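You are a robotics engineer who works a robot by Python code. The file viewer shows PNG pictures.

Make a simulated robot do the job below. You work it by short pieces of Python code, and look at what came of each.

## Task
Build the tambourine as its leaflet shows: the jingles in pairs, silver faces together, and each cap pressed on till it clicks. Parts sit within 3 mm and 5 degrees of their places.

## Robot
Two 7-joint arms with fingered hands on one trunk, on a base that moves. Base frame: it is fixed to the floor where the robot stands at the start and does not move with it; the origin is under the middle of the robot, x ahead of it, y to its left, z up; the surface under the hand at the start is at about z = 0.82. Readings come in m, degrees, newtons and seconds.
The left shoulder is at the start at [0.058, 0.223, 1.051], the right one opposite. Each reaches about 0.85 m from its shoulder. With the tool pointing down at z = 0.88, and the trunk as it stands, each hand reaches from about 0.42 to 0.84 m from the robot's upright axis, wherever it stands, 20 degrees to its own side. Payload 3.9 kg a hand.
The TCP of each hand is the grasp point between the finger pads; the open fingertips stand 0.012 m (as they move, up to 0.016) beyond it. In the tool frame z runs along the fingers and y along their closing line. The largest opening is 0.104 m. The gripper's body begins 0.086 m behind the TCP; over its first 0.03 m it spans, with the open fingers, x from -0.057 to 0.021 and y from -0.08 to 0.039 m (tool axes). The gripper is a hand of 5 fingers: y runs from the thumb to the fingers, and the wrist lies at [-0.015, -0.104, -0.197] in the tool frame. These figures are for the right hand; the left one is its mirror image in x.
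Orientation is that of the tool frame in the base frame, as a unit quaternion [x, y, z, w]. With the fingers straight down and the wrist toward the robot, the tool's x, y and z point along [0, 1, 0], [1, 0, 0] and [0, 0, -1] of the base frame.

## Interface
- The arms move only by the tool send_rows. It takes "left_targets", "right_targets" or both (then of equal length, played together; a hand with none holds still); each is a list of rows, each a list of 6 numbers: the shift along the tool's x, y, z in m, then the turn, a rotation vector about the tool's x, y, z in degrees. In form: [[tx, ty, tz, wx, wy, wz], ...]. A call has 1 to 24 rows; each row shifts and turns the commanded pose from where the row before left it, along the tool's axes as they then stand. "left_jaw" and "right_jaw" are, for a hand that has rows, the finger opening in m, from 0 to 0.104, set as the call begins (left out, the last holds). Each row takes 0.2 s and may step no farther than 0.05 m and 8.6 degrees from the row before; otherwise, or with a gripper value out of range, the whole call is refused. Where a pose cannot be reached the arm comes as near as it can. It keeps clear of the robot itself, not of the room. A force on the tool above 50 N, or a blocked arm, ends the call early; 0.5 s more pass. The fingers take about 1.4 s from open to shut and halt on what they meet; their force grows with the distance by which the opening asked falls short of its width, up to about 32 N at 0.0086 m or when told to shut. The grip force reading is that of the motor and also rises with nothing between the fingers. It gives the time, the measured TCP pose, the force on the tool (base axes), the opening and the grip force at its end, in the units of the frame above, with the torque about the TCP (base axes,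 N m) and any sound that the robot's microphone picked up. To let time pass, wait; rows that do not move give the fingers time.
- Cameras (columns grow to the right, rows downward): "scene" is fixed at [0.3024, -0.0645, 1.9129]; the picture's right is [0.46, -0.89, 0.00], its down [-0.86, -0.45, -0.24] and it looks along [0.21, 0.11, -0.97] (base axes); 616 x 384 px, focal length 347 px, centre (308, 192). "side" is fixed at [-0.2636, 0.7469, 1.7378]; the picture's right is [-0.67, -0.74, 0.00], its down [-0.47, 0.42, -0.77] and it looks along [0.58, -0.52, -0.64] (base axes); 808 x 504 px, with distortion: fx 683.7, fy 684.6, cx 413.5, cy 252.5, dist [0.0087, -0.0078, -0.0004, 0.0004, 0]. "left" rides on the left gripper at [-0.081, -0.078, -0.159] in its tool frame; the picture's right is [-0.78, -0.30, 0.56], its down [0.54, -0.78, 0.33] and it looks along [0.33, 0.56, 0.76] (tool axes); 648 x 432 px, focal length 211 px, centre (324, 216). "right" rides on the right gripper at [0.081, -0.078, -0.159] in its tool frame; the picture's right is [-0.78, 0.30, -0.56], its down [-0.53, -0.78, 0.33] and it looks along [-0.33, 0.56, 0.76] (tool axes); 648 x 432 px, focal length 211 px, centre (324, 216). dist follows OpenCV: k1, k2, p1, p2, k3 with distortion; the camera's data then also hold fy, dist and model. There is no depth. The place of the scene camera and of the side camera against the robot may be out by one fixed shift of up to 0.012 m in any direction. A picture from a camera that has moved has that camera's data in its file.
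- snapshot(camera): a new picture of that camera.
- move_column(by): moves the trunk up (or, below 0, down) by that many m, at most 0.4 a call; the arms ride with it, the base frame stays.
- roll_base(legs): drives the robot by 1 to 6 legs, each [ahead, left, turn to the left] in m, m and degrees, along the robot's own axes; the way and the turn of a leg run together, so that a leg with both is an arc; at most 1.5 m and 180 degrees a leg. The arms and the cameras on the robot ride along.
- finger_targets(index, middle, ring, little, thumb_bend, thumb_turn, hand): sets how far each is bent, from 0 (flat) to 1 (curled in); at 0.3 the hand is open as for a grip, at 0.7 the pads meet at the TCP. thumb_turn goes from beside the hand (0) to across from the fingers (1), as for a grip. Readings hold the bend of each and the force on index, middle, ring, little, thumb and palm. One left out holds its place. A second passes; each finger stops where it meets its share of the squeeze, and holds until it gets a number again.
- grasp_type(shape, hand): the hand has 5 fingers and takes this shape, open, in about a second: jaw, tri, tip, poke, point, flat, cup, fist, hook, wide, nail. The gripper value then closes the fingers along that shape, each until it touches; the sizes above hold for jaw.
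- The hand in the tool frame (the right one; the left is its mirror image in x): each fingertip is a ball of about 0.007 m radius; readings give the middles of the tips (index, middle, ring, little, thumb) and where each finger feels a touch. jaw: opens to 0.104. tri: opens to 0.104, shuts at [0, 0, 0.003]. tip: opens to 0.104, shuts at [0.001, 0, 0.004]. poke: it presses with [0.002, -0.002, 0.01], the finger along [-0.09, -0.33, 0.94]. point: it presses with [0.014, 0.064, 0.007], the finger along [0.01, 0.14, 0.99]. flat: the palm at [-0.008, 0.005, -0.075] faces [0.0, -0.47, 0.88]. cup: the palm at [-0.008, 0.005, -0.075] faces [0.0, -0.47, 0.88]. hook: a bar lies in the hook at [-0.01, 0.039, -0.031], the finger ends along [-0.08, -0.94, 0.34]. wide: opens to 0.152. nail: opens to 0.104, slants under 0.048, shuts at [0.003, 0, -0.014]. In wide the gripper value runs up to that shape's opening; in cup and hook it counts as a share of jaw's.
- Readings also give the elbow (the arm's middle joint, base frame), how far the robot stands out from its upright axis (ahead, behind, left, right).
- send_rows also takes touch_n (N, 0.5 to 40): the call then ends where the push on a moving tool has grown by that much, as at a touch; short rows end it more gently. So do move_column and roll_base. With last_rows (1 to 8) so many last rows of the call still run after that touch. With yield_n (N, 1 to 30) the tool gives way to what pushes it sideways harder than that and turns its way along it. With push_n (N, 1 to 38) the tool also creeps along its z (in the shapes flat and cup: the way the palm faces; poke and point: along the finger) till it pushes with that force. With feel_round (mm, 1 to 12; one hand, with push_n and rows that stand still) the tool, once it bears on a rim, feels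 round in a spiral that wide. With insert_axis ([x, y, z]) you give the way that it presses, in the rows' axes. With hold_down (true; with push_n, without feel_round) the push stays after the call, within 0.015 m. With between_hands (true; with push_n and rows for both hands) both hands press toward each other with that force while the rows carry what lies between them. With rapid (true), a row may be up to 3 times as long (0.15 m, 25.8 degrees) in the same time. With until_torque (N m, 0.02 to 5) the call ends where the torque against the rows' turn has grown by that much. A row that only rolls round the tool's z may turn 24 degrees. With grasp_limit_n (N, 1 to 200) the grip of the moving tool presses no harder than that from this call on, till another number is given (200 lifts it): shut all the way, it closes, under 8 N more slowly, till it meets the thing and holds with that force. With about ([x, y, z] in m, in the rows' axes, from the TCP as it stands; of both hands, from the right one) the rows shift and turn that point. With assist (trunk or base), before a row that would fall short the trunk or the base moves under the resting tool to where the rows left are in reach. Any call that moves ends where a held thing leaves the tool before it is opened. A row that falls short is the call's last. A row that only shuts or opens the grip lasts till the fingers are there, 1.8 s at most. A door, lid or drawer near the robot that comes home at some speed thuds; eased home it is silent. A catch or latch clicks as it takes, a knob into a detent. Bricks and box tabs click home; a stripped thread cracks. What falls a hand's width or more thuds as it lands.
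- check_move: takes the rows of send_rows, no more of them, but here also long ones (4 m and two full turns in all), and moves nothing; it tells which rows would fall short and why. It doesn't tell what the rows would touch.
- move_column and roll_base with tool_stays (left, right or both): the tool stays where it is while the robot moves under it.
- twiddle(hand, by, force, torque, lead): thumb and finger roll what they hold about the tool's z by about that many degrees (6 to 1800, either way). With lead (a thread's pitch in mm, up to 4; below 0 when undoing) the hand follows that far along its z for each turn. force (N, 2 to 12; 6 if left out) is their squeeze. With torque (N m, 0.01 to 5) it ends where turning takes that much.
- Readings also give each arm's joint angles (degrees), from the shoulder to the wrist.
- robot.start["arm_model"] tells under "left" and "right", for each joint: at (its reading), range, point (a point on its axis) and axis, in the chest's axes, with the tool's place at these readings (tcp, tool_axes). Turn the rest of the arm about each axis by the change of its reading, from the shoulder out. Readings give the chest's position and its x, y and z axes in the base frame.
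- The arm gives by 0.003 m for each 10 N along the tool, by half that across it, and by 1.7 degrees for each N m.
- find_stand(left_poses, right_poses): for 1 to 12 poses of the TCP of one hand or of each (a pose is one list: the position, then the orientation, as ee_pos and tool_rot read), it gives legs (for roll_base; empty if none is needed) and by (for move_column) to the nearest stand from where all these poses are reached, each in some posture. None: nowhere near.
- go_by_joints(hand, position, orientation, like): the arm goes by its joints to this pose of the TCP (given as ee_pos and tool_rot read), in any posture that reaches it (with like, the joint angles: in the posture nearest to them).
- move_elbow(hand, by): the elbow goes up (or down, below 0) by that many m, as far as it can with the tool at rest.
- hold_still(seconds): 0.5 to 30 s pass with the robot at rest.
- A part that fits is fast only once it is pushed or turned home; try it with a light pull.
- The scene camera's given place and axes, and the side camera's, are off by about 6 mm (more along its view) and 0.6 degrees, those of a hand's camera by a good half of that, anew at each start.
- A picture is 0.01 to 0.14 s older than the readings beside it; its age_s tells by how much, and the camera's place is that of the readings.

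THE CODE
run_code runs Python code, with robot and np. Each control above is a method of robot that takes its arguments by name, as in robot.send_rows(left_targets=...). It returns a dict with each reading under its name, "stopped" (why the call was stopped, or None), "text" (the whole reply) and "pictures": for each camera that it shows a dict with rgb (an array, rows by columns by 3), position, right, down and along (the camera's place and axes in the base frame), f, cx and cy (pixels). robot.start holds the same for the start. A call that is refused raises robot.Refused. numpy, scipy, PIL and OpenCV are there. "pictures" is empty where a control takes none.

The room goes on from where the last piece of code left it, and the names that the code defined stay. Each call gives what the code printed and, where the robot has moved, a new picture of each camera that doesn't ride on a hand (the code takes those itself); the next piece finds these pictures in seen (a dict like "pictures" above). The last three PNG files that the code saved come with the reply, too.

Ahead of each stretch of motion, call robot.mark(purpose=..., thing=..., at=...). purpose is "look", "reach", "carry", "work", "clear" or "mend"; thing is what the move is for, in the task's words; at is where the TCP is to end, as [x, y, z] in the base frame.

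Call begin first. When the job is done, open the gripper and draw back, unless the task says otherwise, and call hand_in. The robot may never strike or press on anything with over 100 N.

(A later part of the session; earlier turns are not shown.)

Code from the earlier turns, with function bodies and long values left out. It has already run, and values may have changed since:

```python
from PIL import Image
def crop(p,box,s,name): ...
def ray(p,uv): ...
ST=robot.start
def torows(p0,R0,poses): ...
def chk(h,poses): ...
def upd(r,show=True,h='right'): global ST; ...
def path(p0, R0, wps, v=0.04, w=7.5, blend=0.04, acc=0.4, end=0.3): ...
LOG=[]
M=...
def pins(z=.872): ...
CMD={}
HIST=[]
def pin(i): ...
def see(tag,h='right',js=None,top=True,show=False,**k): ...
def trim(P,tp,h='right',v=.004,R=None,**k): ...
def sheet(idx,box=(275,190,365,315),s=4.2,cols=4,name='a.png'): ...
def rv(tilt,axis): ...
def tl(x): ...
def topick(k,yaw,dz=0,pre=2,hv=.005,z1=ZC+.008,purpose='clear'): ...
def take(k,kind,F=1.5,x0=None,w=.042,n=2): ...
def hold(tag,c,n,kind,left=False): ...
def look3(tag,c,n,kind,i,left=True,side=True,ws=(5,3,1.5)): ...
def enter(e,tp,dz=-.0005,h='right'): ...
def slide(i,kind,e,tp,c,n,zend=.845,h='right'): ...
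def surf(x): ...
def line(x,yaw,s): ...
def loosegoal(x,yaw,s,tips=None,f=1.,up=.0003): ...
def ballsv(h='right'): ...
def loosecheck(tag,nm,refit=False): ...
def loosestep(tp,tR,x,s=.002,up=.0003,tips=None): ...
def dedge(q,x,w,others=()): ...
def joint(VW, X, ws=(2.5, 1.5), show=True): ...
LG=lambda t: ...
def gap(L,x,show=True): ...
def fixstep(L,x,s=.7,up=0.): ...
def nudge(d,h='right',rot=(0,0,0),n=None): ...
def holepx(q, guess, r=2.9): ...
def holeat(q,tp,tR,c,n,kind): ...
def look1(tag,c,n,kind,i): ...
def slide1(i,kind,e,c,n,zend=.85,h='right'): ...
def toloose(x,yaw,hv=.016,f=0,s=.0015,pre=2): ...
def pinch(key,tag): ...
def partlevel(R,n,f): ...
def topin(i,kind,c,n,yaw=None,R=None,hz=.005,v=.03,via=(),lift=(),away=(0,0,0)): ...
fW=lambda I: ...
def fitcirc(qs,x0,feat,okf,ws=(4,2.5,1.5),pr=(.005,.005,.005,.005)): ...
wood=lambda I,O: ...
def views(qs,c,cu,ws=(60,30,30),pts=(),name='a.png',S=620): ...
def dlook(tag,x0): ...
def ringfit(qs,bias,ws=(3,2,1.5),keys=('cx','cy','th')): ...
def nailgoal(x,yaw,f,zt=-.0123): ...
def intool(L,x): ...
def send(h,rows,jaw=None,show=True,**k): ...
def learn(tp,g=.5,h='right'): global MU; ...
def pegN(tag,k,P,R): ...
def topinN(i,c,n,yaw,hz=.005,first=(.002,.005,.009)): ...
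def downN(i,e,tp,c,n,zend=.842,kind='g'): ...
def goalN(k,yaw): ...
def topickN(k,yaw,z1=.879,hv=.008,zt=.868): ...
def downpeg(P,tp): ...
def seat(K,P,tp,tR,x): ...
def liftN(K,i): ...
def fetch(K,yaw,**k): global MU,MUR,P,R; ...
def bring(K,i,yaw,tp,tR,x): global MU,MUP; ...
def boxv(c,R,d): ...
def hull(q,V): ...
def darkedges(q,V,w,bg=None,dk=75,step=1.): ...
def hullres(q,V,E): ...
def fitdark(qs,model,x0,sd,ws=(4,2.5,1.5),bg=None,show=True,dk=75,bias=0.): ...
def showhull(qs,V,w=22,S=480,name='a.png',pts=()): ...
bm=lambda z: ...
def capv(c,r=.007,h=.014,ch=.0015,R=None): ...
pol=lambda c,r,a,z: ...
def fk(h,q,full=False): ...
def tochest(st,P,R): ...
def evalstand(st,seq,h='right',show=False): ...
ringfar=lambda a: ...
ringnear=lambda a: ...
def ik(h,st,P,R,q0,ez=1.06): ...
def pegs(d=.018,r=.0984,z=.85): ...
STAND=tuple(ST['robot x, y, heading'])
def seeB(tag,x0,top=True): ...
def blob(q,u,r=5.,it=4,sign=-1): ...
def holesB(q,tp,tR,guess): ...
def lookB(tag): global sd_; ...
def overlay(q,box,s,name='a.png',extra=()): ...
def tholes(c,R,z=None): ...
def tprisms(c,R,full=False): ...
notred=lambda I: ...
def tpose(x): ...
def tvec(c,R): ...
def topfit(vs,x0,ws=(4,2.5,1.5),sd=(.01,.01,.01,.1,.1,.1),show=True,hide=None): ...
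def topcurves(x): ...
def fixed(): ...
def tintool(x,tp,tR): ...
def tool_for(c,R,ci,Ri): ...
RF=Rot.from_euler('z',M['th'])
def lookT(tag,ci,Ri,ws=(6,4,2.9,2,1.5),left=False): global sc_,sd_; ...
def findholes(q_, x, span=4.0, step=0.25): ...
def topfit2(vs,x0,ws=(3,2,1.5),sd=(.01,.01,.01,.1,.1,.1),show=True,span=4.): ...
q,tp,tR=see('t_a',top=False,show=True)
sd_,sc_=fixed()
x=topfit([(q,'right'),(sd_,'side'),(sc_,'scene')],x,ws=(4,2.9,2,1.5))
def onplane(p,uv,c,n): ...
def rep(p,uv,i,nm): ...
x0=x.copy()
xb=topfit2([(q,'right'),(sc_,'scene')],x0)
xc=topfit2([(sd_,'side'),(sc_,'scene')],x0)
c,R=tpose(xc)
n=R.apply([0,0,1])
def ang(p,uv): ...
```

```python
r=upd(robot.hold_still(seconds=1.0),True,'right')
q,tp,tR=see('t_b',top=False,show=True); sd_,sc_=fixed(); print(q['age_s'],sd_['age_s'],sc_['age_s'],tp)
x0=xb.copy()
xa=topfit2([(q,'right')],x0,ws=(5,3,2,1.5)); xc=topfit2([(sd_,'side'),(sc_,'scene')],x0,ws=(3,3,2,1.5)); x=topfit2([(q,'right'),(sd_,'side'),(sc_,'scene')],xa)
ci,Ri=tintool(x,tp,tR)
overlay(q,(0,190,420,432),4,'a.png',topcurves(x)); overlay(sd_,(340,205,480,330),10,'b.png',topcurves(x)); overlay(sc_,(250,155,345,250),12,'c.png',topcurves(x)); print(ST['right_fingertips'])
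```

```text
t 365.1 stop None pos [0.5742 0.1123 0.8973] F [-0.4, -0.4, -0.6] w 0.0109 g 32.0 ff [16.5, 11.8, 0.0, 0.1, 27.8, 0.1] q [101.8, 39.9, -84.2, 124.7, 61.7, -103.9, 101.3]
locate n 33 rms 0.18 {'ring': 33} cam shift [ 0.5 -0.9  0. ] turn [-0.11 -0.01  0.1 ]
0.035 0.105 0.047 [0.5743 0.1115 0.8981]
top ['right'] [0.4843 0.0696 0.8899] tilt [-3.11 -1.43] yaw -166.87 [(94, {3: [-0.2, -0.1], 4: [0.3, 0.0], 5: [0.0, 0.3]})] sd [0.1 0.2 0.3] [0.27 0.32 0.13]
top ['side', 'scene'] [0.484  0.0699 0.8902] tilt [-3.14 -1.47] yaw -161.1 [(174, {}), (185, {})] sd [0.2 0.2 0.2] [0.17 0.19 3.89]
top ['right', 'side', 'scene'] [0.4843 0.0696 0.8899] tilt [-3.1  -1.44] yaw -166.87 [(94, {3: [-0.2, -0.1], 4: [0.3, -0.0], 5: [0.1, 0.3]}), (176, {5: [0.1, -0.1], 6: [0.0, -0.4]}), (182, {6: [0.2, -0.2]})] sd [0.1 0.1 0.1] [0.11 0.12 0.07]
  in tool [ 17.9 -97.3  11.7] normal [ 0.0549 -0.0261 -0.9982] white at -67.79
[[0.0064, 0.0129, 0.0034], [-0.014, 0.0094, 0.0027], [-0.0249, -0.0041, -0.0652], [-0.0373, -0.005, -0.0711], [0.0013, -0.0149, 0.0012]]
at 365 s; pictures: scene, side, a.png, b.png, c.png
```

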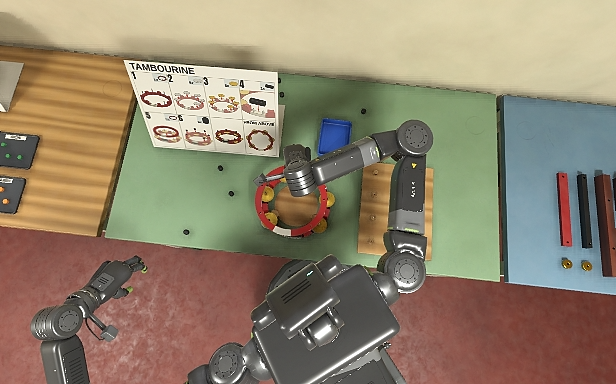

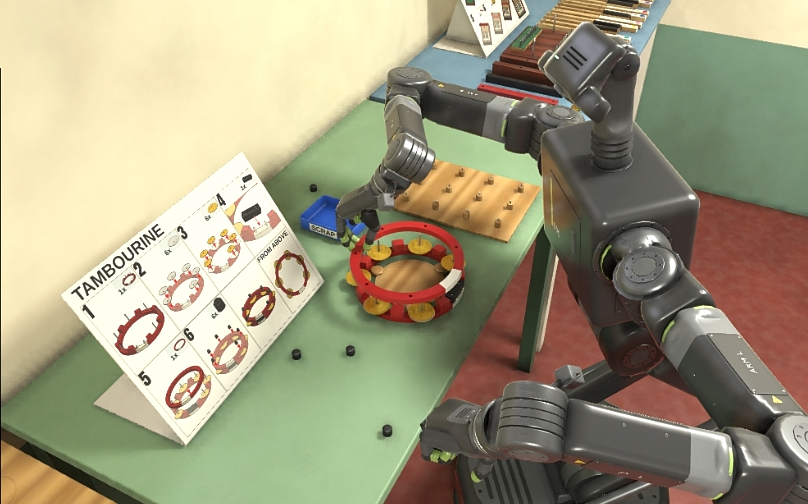

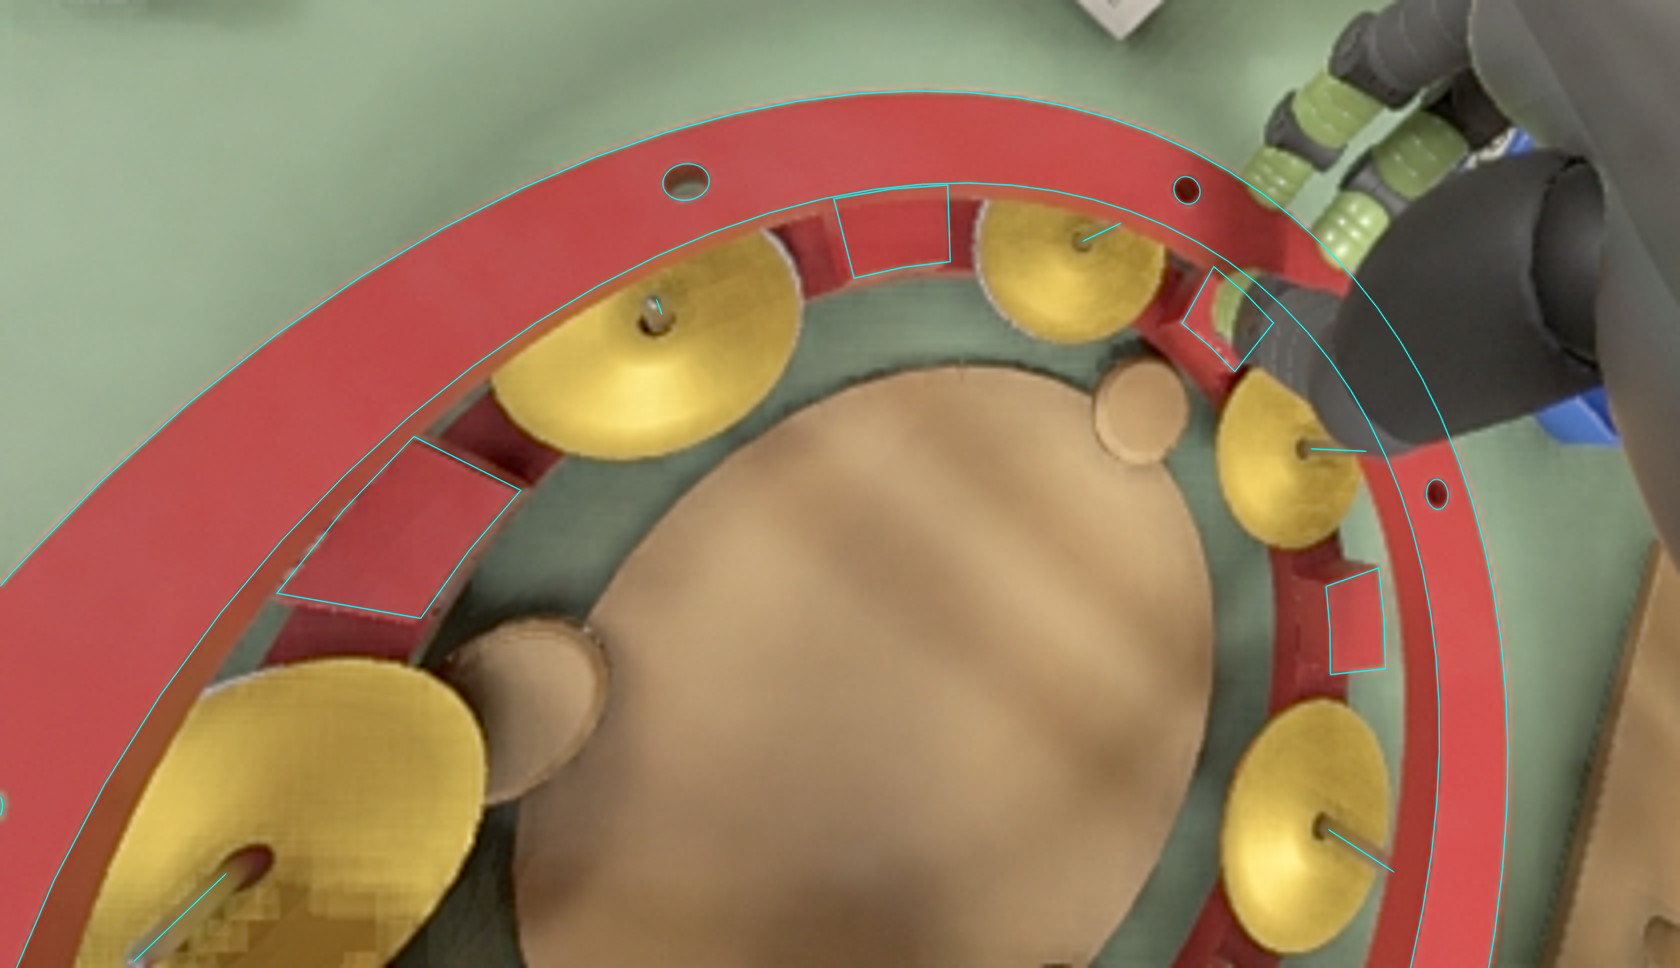

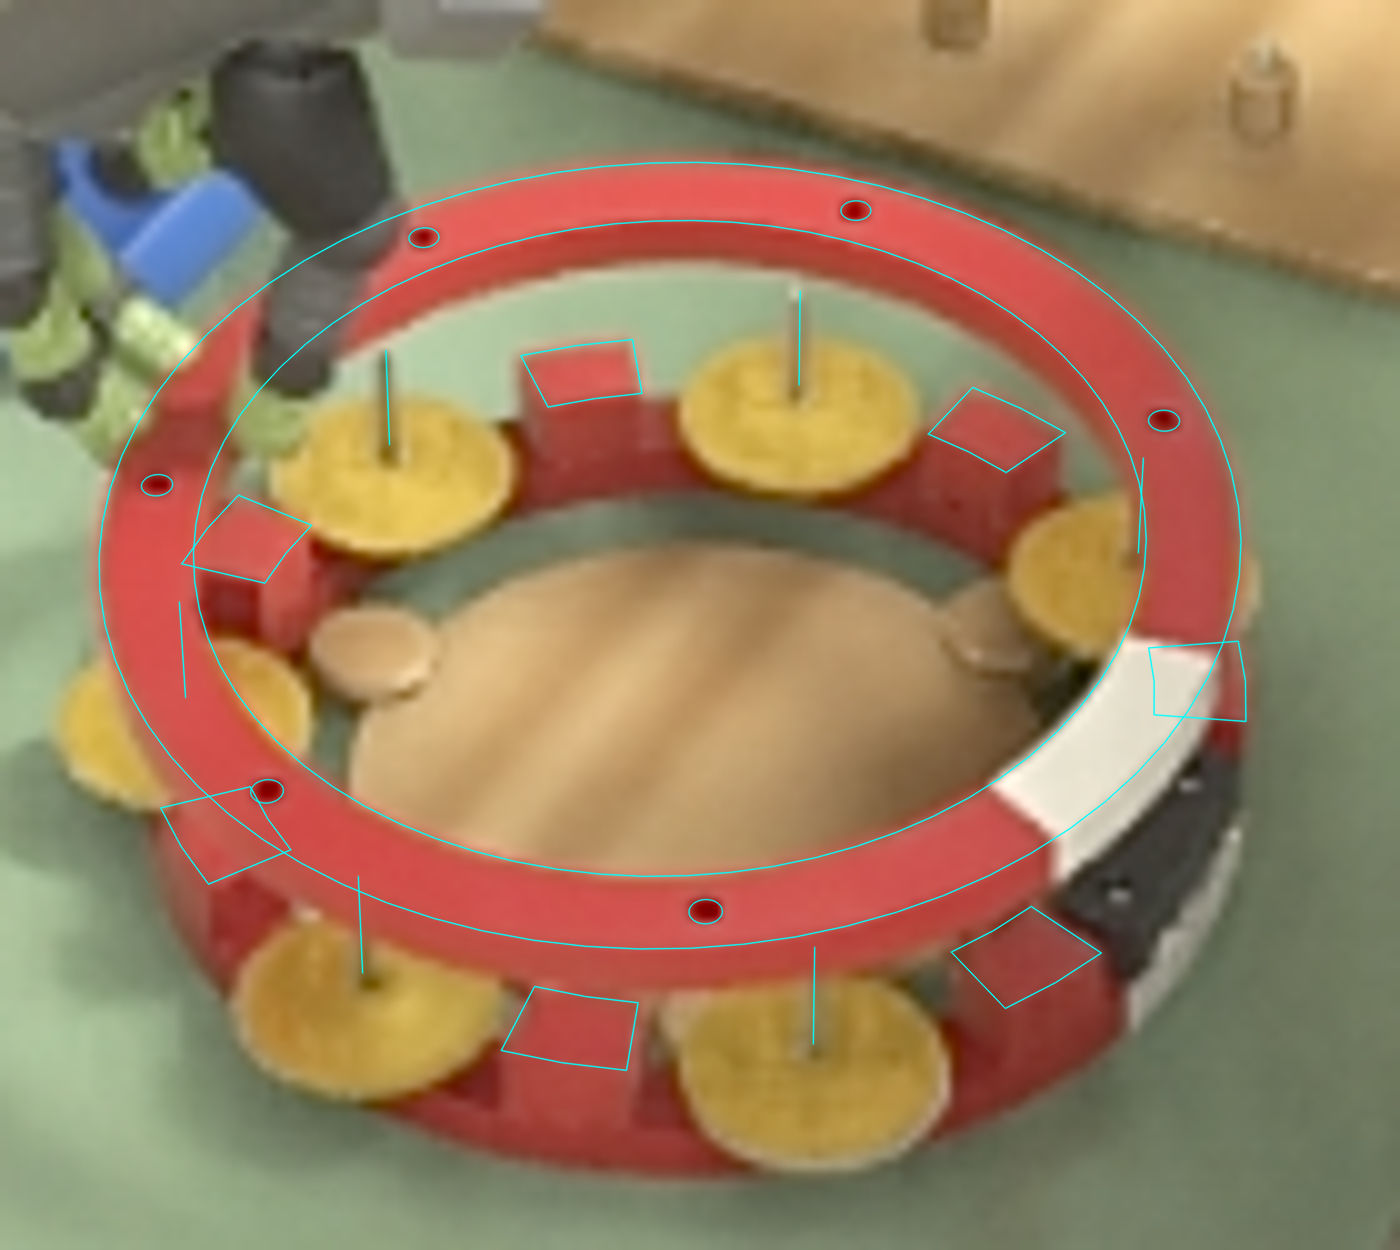

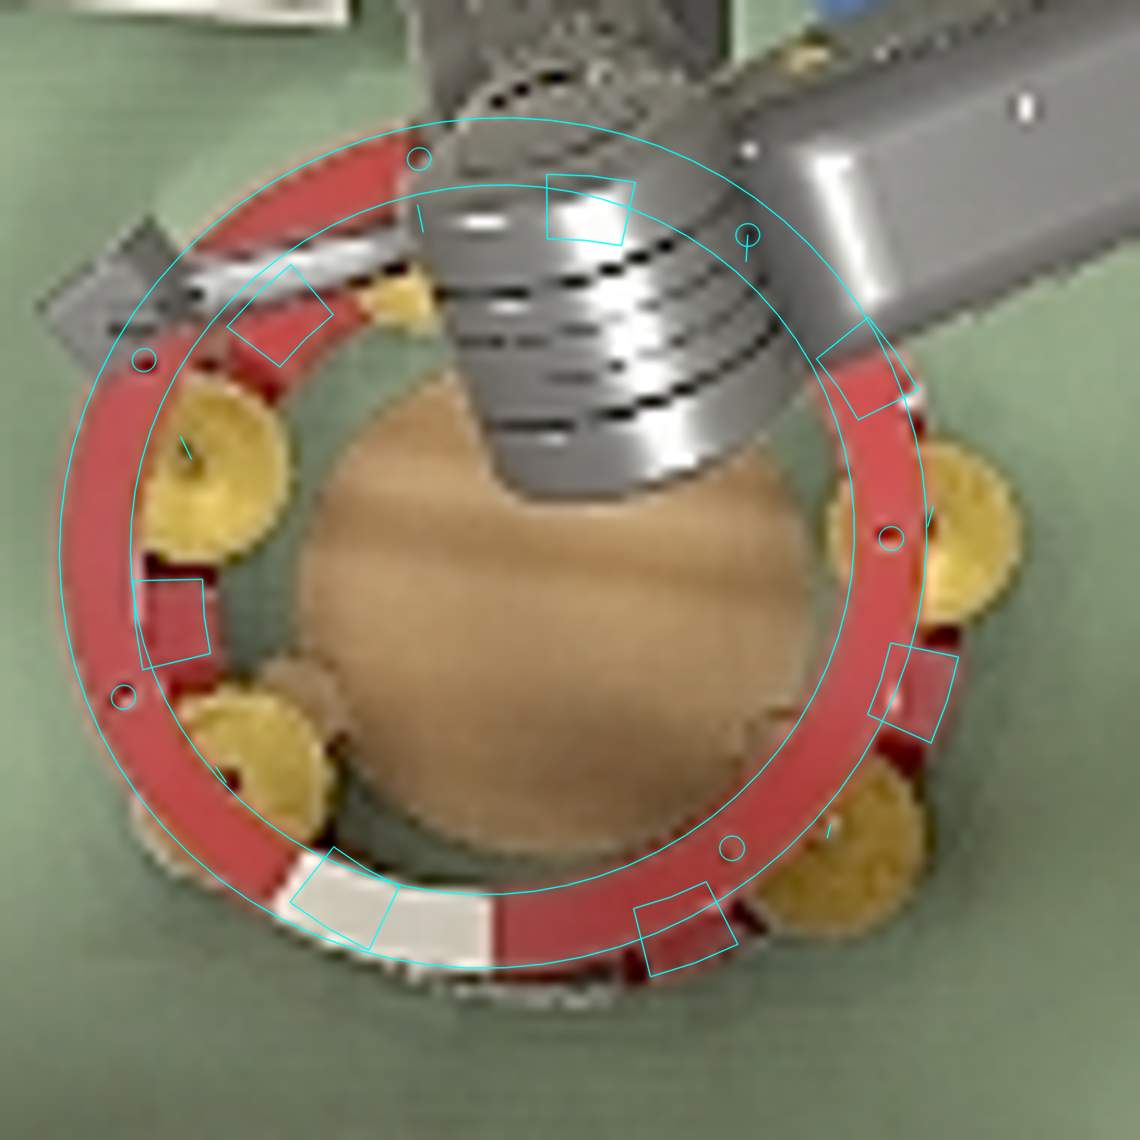

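```python
def ringto(c,ci,Ri,tp,tR):
    P,R=tool_for(c,RF,ci,Ri); p0,R0=CMD['right']; return p0+(P-tp),R*tR.inv()*R0
P,R=ringto([M['cx'],M['cy'],.878],ci,Ri,tp,tR); print(P,CMD['right'][0])
ps=path(*CMD['right'],[(P,R)],v=.008,w=2.5); print(len(ps)); t=chk('right',ps); print(t)
print(evalstand(STAND,[('a',(P,R)),('b',(P-[0,0,.026],R))],'right',True))
```

```text
[0.5735 0.1147 0.889 ] [0.5748 0.1125 0.9009]
6
every row is in reach
right fingertips at the last pose, as now bent (base frame): [[0.579, 0.128, 0.886], [0.59, 0.11, 0.886], [0.593, 0.091, 0.953], [0.601, 0.082, 0.959], [0.563, 0.104, 0.888]]
a [106.  46. -90. 128.  61. -91.  96.] err 0.0 margin 16 wrist(chest) [ 0.33 -0.15  0.08] elbow [ 0.74 -0.19  1.08]
b [104.  46. -94. 128.  57. -88.  98.] err 0.0 margin 16 wrist(chest) [ 0.33 -0.15  0.06] elbow [ 0.74 -0.19  1.07]
(np.float64(15.547931207336802), [('a', 16, np.float64(0.33)), ('b', 16, np.float64(0.33))])
at 365 s; pictures: scene, side
```

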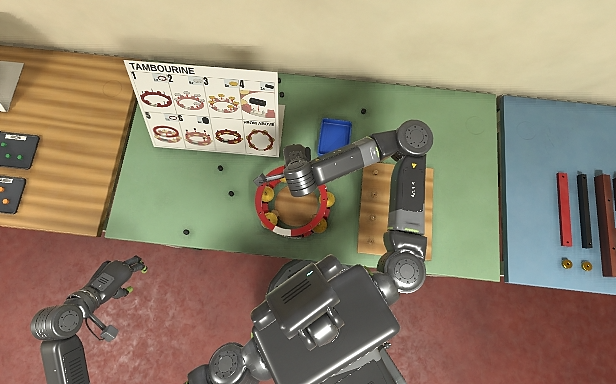

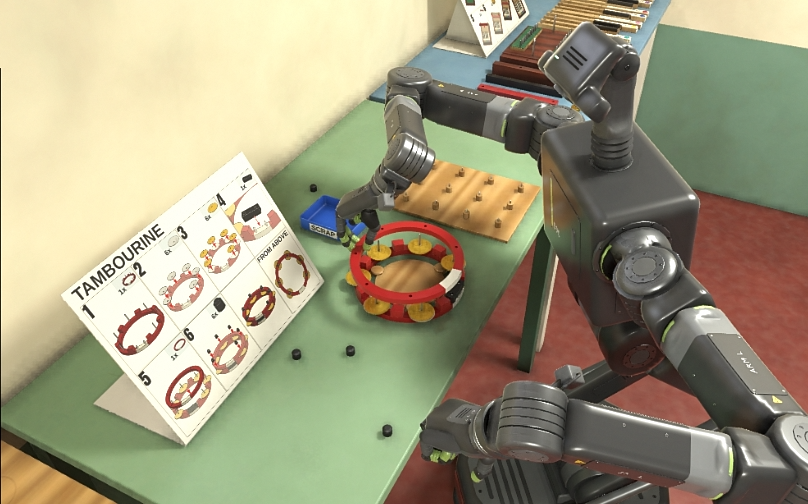

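```python
robot.mark(purpose='carry',thing='top ring',at=[float(v) for v in P])
r=send('right',torows(*CMD['right'],ps)+[[0.]*6]*2)
def lookT2(tag,ci,Ri):
    global sd_,sc_
    q,tp,tR=see(tag,top=False,show=True); sd_,sc_=fixed(); x0=tvec(tp+tR.apply(ci),tR*Ri)
    xa=topfit2([(q,'right')],x0,ws=(6,4,3,2,1.5)); xc=topfit2([(sd_,'side'),(sc_,'scene')],xa,ws=(3,3,2,1.5)); x=topfit2([(q,'right'),(sd_,'side'),(sc_,'scene')],xa)
    ci,Ri=tintool(x,tp,tR); c,R=tpose(x); E=tholes(c,R,0)-pins(.873); print('  holes-tips',np.round(E*1000,1).tolist(),'yaw err',round(np.degrees(x[5]-M['th']),2),'vis-cmd',np.round((tp-CMD['right'][0])*1000,1)); print(ST['right_fingertips'])
    overlay(q,(0,190,420,432),4,'a.png',topcurves(x)); overlay(sd_,(340,205,480,330),10,'b.png',topcurves(x)); return q,tp,tR,x,ci,Ri,E
q,tp,tR,x,ci,Ri,E=lookT2('T8',ci,Ri)
```

```text
t 368.1 stop None pos [0.5734 0.1155 0.8859] F [-0.7, 0.4, -1.3] w 0.0095 g 31.9 ff [13.8, 15.5, 0.1, 0.0, 29.9, 0.1] q [99.0, 45.1, -83.8, 127.8, 57.8, -94.4, 93.8]
   read-cmd [-0.1  0.8 -3.1]
locate n 33 rms 0.17 {'ring': 33} cam shift [-0.4 -0.4 -0.1] turn [-0.02  0.06  0.01]
top ['right'] [0.4957 0.0523 0.8772] tilt [0.31 1.  ] yaw -151.66 [(94, {3: [-0.0, -1.9], 4: [0.2, 0.5], 5: [0.1, 0.2]})] sd [0.2 0.2 0.5] [0.22 0.49 0.19]
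top ['side', 'scene'] [0.4943 0.053  0.8767] tilt [ 0.69 -0.37] yaw -152.33 [(162, {4: [-0.2, -0.1], 5: [0.1, -0.2], 6: [-0.0, -0.5]}), (208, {6: [-0.0, 0.1]})] sd [0.2 0.2 0.2] [0.13 0.16 0.17]
top ['right', 'side', 'scene'] [0.4949 0.0526 0.8762] tilt [ 0.49 -0.33] yaw -152.2 [(92, {3: [-0.6, -3.7], 4: [0.1, 0.3], 5: [0.3, 0.4]}), (163, {4: [-0.1, -0.3], 5: [0.0, -0.3], 6: [-0.0, -0.5]}), (204, {6: [-0.3, 0.1]})] sd [0.1 0.1 0.1] [0.11 0.12 0.09]
  in tool [ 10.8 -98.1  13.3] normal [ 0.057  -0.036  -0.9977] white at -73.51
  holes-tips [[14.0, -8.2, 2.2], [12.2, 0.1, 2.9], [4.7, 3.8, 3.8], [-3.0, 0.2, 4.2], [-4.9, -8.0, 3.8], [0.2, -14.6, 3.0]] yaw err 5.56 vis-cmd [-0.1 -1.5 -2.7]
[[0.0117, 0.0131, 0.0039], [-0.0097, 0.0109, 0.0035], [-0.0249, -0.0041, -0.0652], [-0.0373, -0.005, -0.0711], [-0.0011, -0.0142, 0.0015]]
at 368 s; pictures: scene, side, a.png, b.png
```

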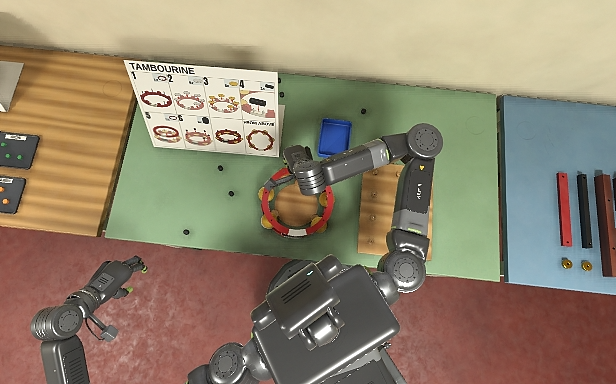

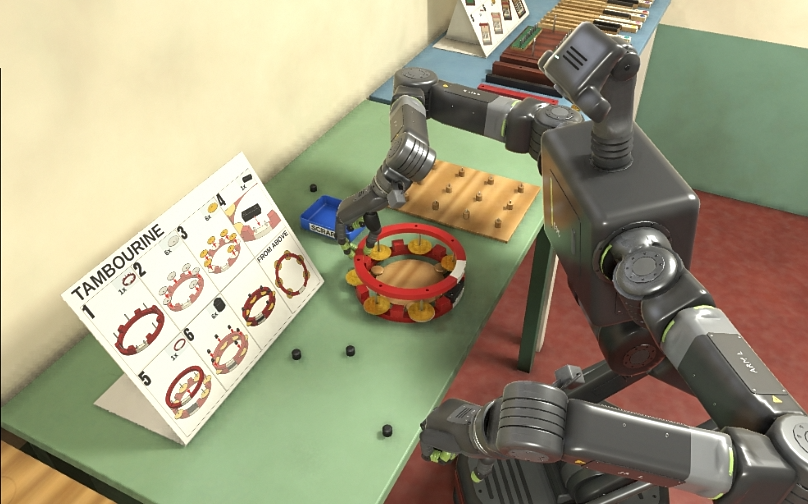

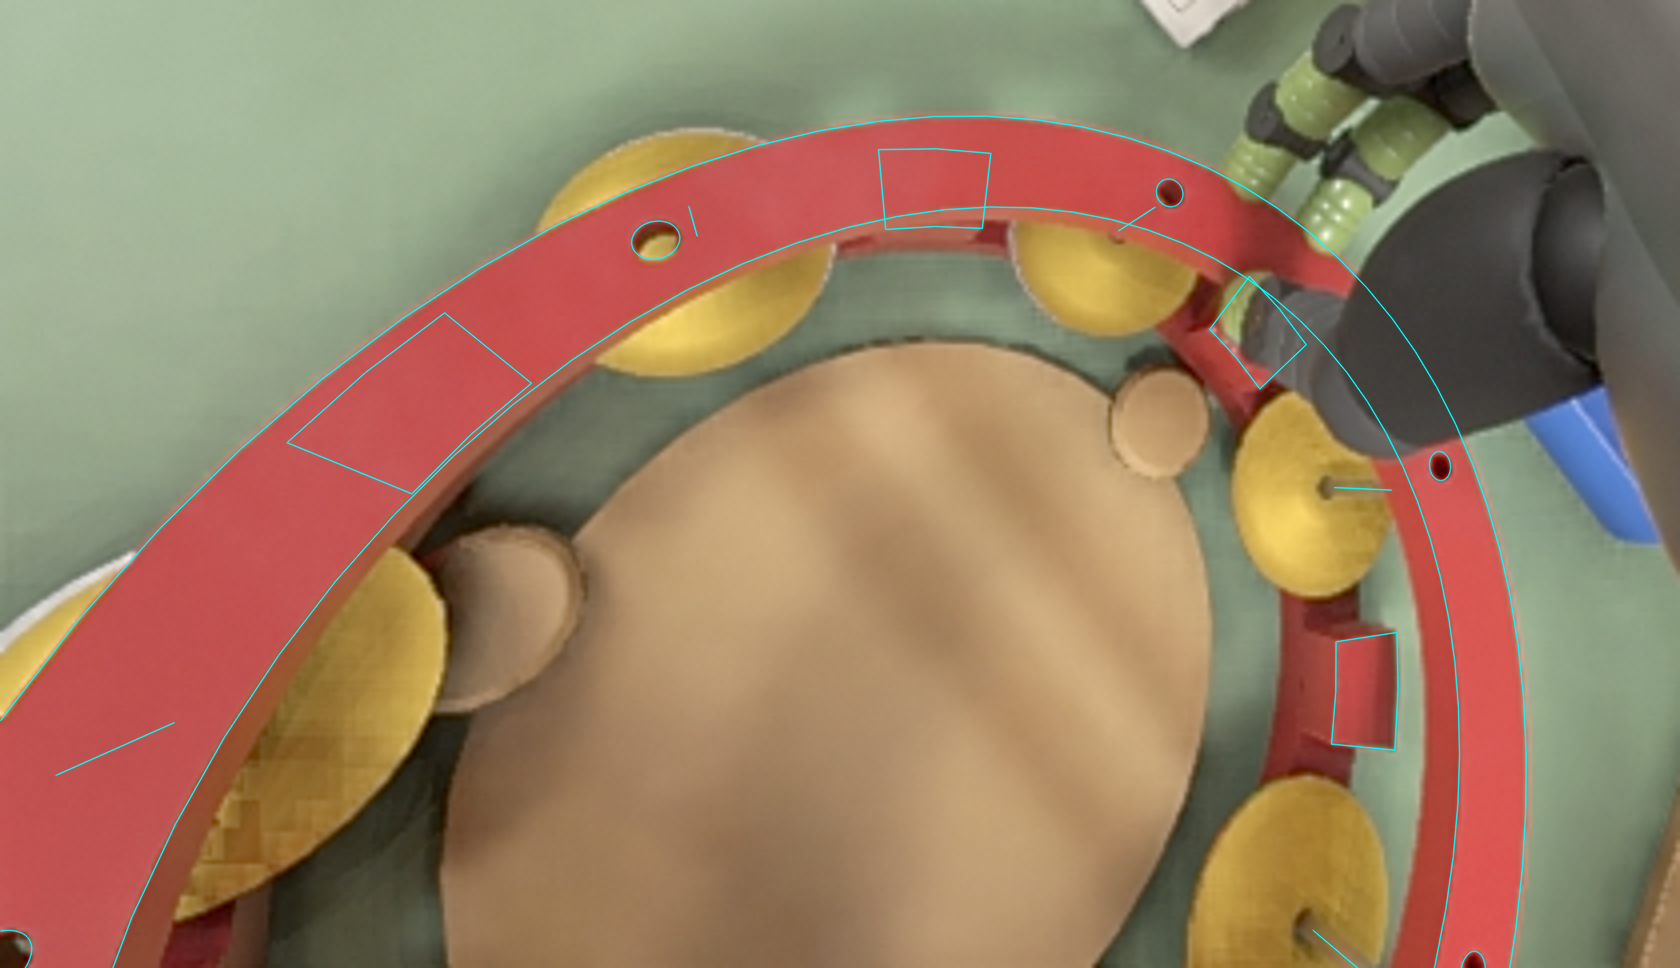

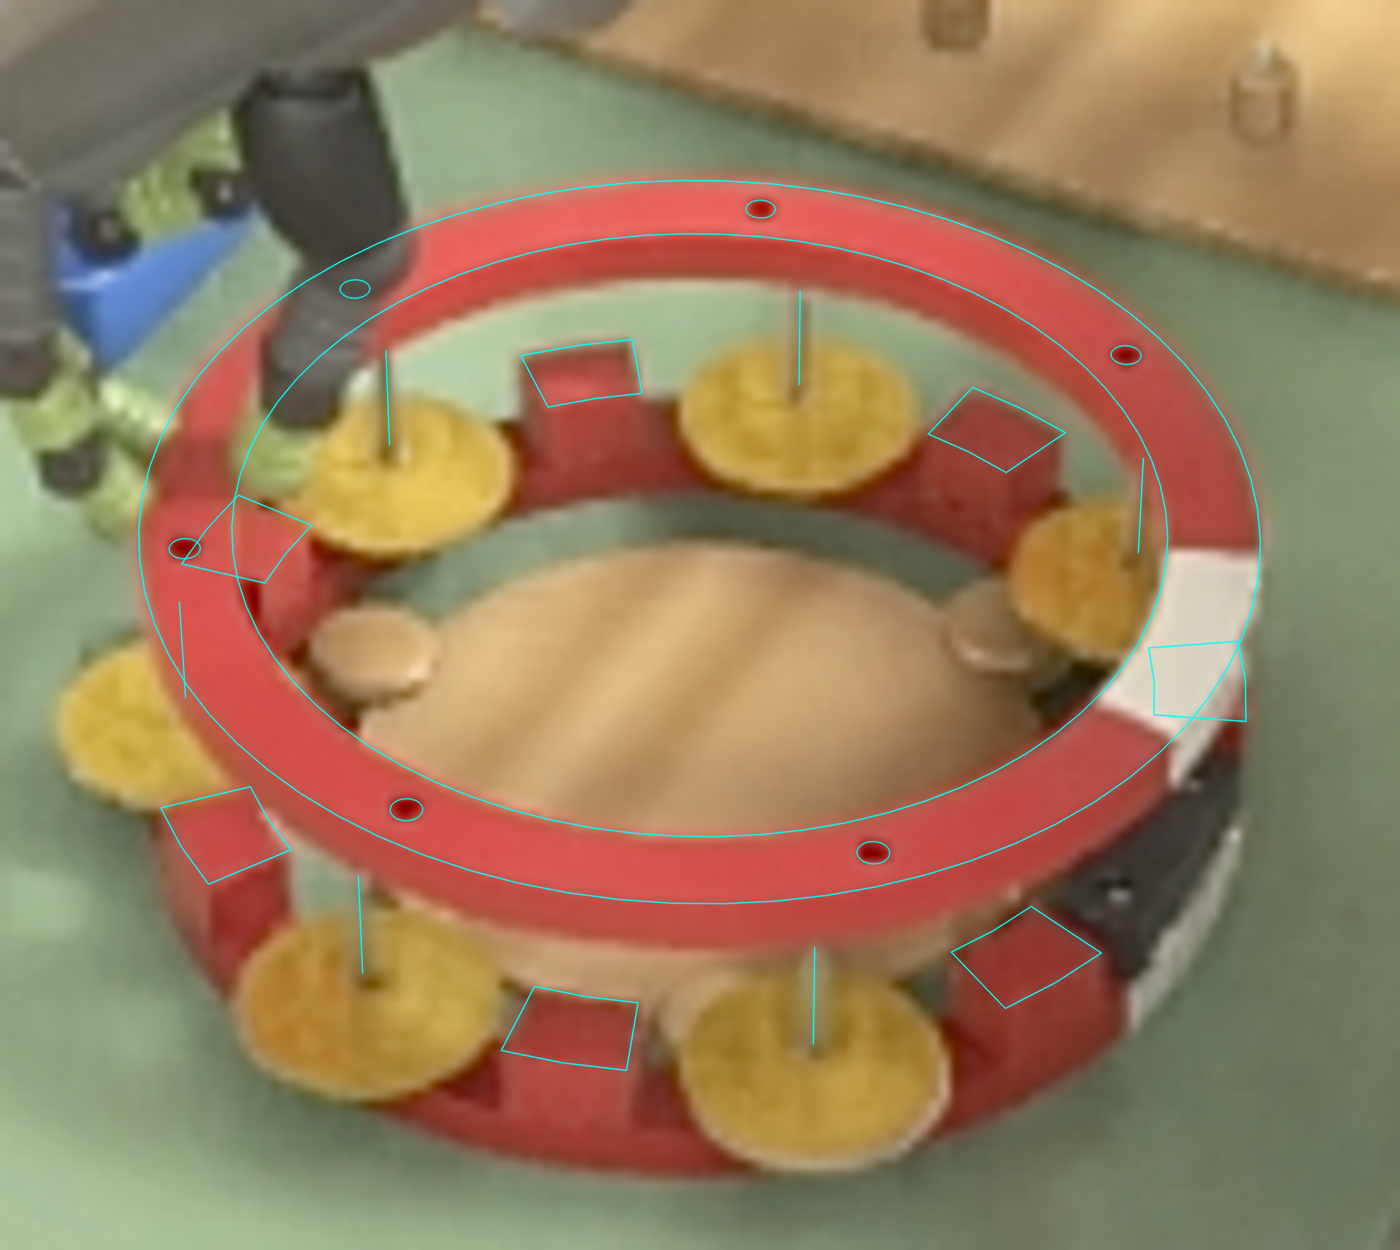

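```python
print(LG('T7').keys())
for l in LOG[-10:]:
    s=l.get('st') or l.get('ST') or l.get('s')
    if s: print(l['tag'],s['clock'],s['right_gripper_width'],s['right_grasp_force'],s['right_finger forces'],s['right_bend'],[s['right_fingertips'][i] for i in(0,1,4)],s.get('right_touch'))
print(ST['text'])
for h in HIST[-9:]: print(len(h['rows']),np.round(h['cmd'][0],4),np.round(h['read'][0],4),h['stop'])
```

```text
dict_keys(['c', 'p', 'tag', 'pose', 'tips', 't', 'v', 'q'])
clock: 368.1
left_ee_pos: [0.0844, 0.332, 0.9429]
left_tool_rot: [0.695, 0.719, -0.001, -0.001]
left_ft_force: [0.6, -0.6, -0.3]
left_mean force: [-0.04, -0.08, 0.27]
left_ft_torque: [0.03, -0.03, 0.02]
left_gripper_width: 0.044
left_grasp_force: 0.0
left_shape: tri
left_bend: [0.53, 0.54, 0.95, 0.96, 0.53, 1.0]
left_finger forces: [0.0, 0.1, 0.0, 0.1, 0.1, 0.0]
left_fingertips: [[-0.0078, 0.0289, 0.0042], [0.0088, 0.0294, 0.0037], [0.0251, -0.0063, -0.0552], [0.0371, -0.0082, -0.0617], [-0.0003, -0.0306, 0.0027]]
left_joint angles: [68.8, 96.4, -46.3, 111.4, 120.8, -72.3, -39.5]
left_elbow: [-0.2349, 0.1364, 1.0795]
right_ee_pos: [0.5734, 0.1155, 0.8859]
right_tool_rot: [0.388, 0.921, 0.0, -0.033]
right_ft_force: [-0.7, 0.4, -1.3]
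right_mean force: [0.2, -0.03, -0.88]
right_ft_torque: [0.05, -0.07, 0.01]
right_gripper_width: 0.0095
right_grasp_force: 31.9
right_shape: tri
right_bend: [0.65, 0.67, 1.0, 1.0, 0.63, 1.0]
right_finger forces: [13.8, 15.5, 0.1, 0.0, 29.9, 0.1]
right_fingertips: [[0.0117, 0.0131, 0.0039], [-0.0097, 0.0109, 0.0035], [-0.0249, -0.0041, -0.0652], [-0.0373, -0.005, -0.0711], [-0.0011, -0.0142, 0.0015]]
right_touch: [[0.0104, 0.0094, 0.0039], [-0.009, 0.0068, 0.0038], -, -, [-0.0012, -0.0103, 0.0016]]
right_joint angles: [99.0, 45.1, -83.8, 127.8, 57.8, -94.4, 93.8]
right_elbow: [0.7384, -0.1861, 1.0553]
right joints allow a turn about the tool's z of: [90.0, -250.0]
trunk travel left (down, up): [-0.181, 0.211]
robot x, y, heading: [0.206, -0.199, 57.2]
stands out: [0.512, 0.422, 0.614, 0.506]
chest position: [0.2143, -0.1841, 1.0629]
chest axes: [[0.5347, 0.8299, -0.1596], [-0.8407, 0.5414, -0.0011], [0.0855, 0.1347, 0.9872]]
11 [0.4001 0.0206 0.8478] [0.4003 0.0193 0.8478] stopped in row 11 (right hand): the force on the tool changed by as much as was asked; the commanded pose now lies on the row's line, as far along as the tool got
1 [0.4001 0.0206 0.8478] [0.4    0.0187 0.8456] None
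16 [ 0.869  -0.0997  0.8418] [ 0.8692 -0.1     0.8393] None
6 [ 0.8689 -0.0996  0.8359] [ 0.8701 -0.0993  0.8336] None
3 [ 0.8678 -0.1     0.8354] [ 0.8668 -0.1002  0.8331] None
1 [ 0.8678 -0.1     0.8354] [ 0.8671 -0.1005  0.8327] None
7 [ 0.8678 -0.1     0.8604] [ 0.8691 -0.0999  0.8585] None
21 [0.5748 0.1125 0.9009] [0.5742 0.1123 0.8976] None
8 [0.5735 0.1147 0.889 ] [0.5734 0.1155 0.8859] None
at 368 s; pictures: none, as the robot has not moved
```

```python
for l in LOG[-12:]: print(l['tag'],l['t'],[np.round(np.array(l['tips'][i])*1000,1).tolist() for i in(0,1,4)])
```

```text
Bk3 345.2 [[7.6, 13.1, 3.6], [-9.5, 13.1, 3.1], [-1.4, -15.4, 2.2]]
Bk4 348.2 [[7.6, 13.1, 3.6], [-9.5, 13.1, 3.1], [-0.8, -14.3, 2.9]]
T1 354.0 [[8.3, 26.1, 4.0], [-8.2, 26.4, 4.5], [0.2, -26.4, 2.8]]
T2 355.7 [[9.4, 20.8, 4.0], [-7.9, 20.9, 4.7], [-0.2, -21.3, 2.7]]
T3 356.8 [[8.9, 11.6, 4.3], [-9.0, 13.0, 4.0], [0.5, -18.4, 2.9]]
T4 357.6 [[6.0, 12.4, 3.1], [-6.7, 11.5, 3.7], [1.0, -15.2, 1.9]]
T5 359.4 [[6.6, 10.9, 3.4], [-6.4, 10.6, 2.5], [0.9, -15.8, 3.4]]
T6 364.1 [[10.1, 12.2, 2.4], [-13.7, 9.4, 3.0], [0.7, -15.0, 2.5]]
T7 364.1 [[10.1, 12.2, 2.4], [-13.7, 9.4, 3.0], [0.7, -15.0, 2.5]]
t_a 364.1 [[10.1, 12.2, 2.4], [-13.7, 9.4, 3.0], [0.7, -15.0, 2.5]]
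t_b 365.1 [[6.4, 12.9, 3.4], [-14.0, 9.4, 2.7], [1.3, -14.9, 1.2]]
T8 368.1 [[11.7, 13.1, 3.9], [-9.7, 10.9, 3.5], [-1.1, -14.2, 1.5]]
at 368 s; pictures: none, as the robot has not moved
```

```python
robot.mark(purpose='carry',thing='top ring',at=[float(v) for v in CMD['right'][0]])
r=send('right',[[0.]*6]*5,None,grasp_limit_n=14)
q,tp,tR,x,ci,Ri,E=lookT2('T9',ci,Ri)
```

```text
t 369.6 stop None pos [0.5732 0.1156 0.8861] F [-0.2, -0.3, 0.0] w 0.0128 g 14.6 ff [6.3, 6.0, 0.0, 0.0, 12.3, 0.0] q [99.0, 45.1, -83.8, 127.7, 58.0, -94.4, 93.7]
   read-cmd [-0.3  0.9 -2.9]
locate n 30 rms 0.12 {'ring': 30} cam shift [-0.3 -0.4 -0.1] turn [-0.    0.03 -0.09]
top ['right'] [0.4902 0.0574 0.8749] tilt [ 0.33 -1.48] yaw -154.97 [(89, {3: [0.1, -0.1], 4: [-0.0, 0.2], 5: [0.1, 0.5]})] sd [0.2 0.2 0.3] [0.23 0.36 0.14]
top ['side', 'scene'] [0.4902 0.0571 0.8752] tilt [ 0.65 -1.36] yaw -154.64 [(152, {4: [-0.1, -0.0], 5: [0.1, -0.3], 6: [-0.0, -0.1]}), (238, {2: [0.5, -0.2]})] sd [0.2 0.1 0.2] [0.13 0.16 0.17]
top ['right', 'side', 'scene'] [0.4903 0.0571 0.8751] tilt [ 0.59 -1.28] yaw -154.82 [(89, {3: [0.0, -0.0], 4: [-0.1, 0.2], 5: [0.4, 0.2]}), (154, {4: [-0.1, 0.0], 5: [0.3, -0.3], 6: [0.2, -0.1]}), (239, {2: [0.5, -0.2]})] sd [0.1 0.1 0.1] [0.11 0.11 0.08]
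  in tool [ 17.1 -98.1  14.9] normal [ 0.0665 -0.0497 -0.9965] white at -71.02
  holes-tips [[4.9, -2.6, 0.6], [4.1, 1.7, 2.7], [0.1, 3.8, 4.3], [-4.0, 2.0, 4.3], [-5.1, -2.3, 2.7], [-2.4, -5.9, 0.6]] yaw err 2.94 vis-cmd [-0.2 -1.5 -2.5]
[[0.0111, 0.0131, 0.0038], [-0.0088, 0.0104, 0.0029], [-0.0249, -0.0041, -0.0652], [-0.0373, -0.005, -0.0711], [0.0016, -0.0163, 0.0028]]
at 370 s; pictures: scene, side, a.png, b.png
```

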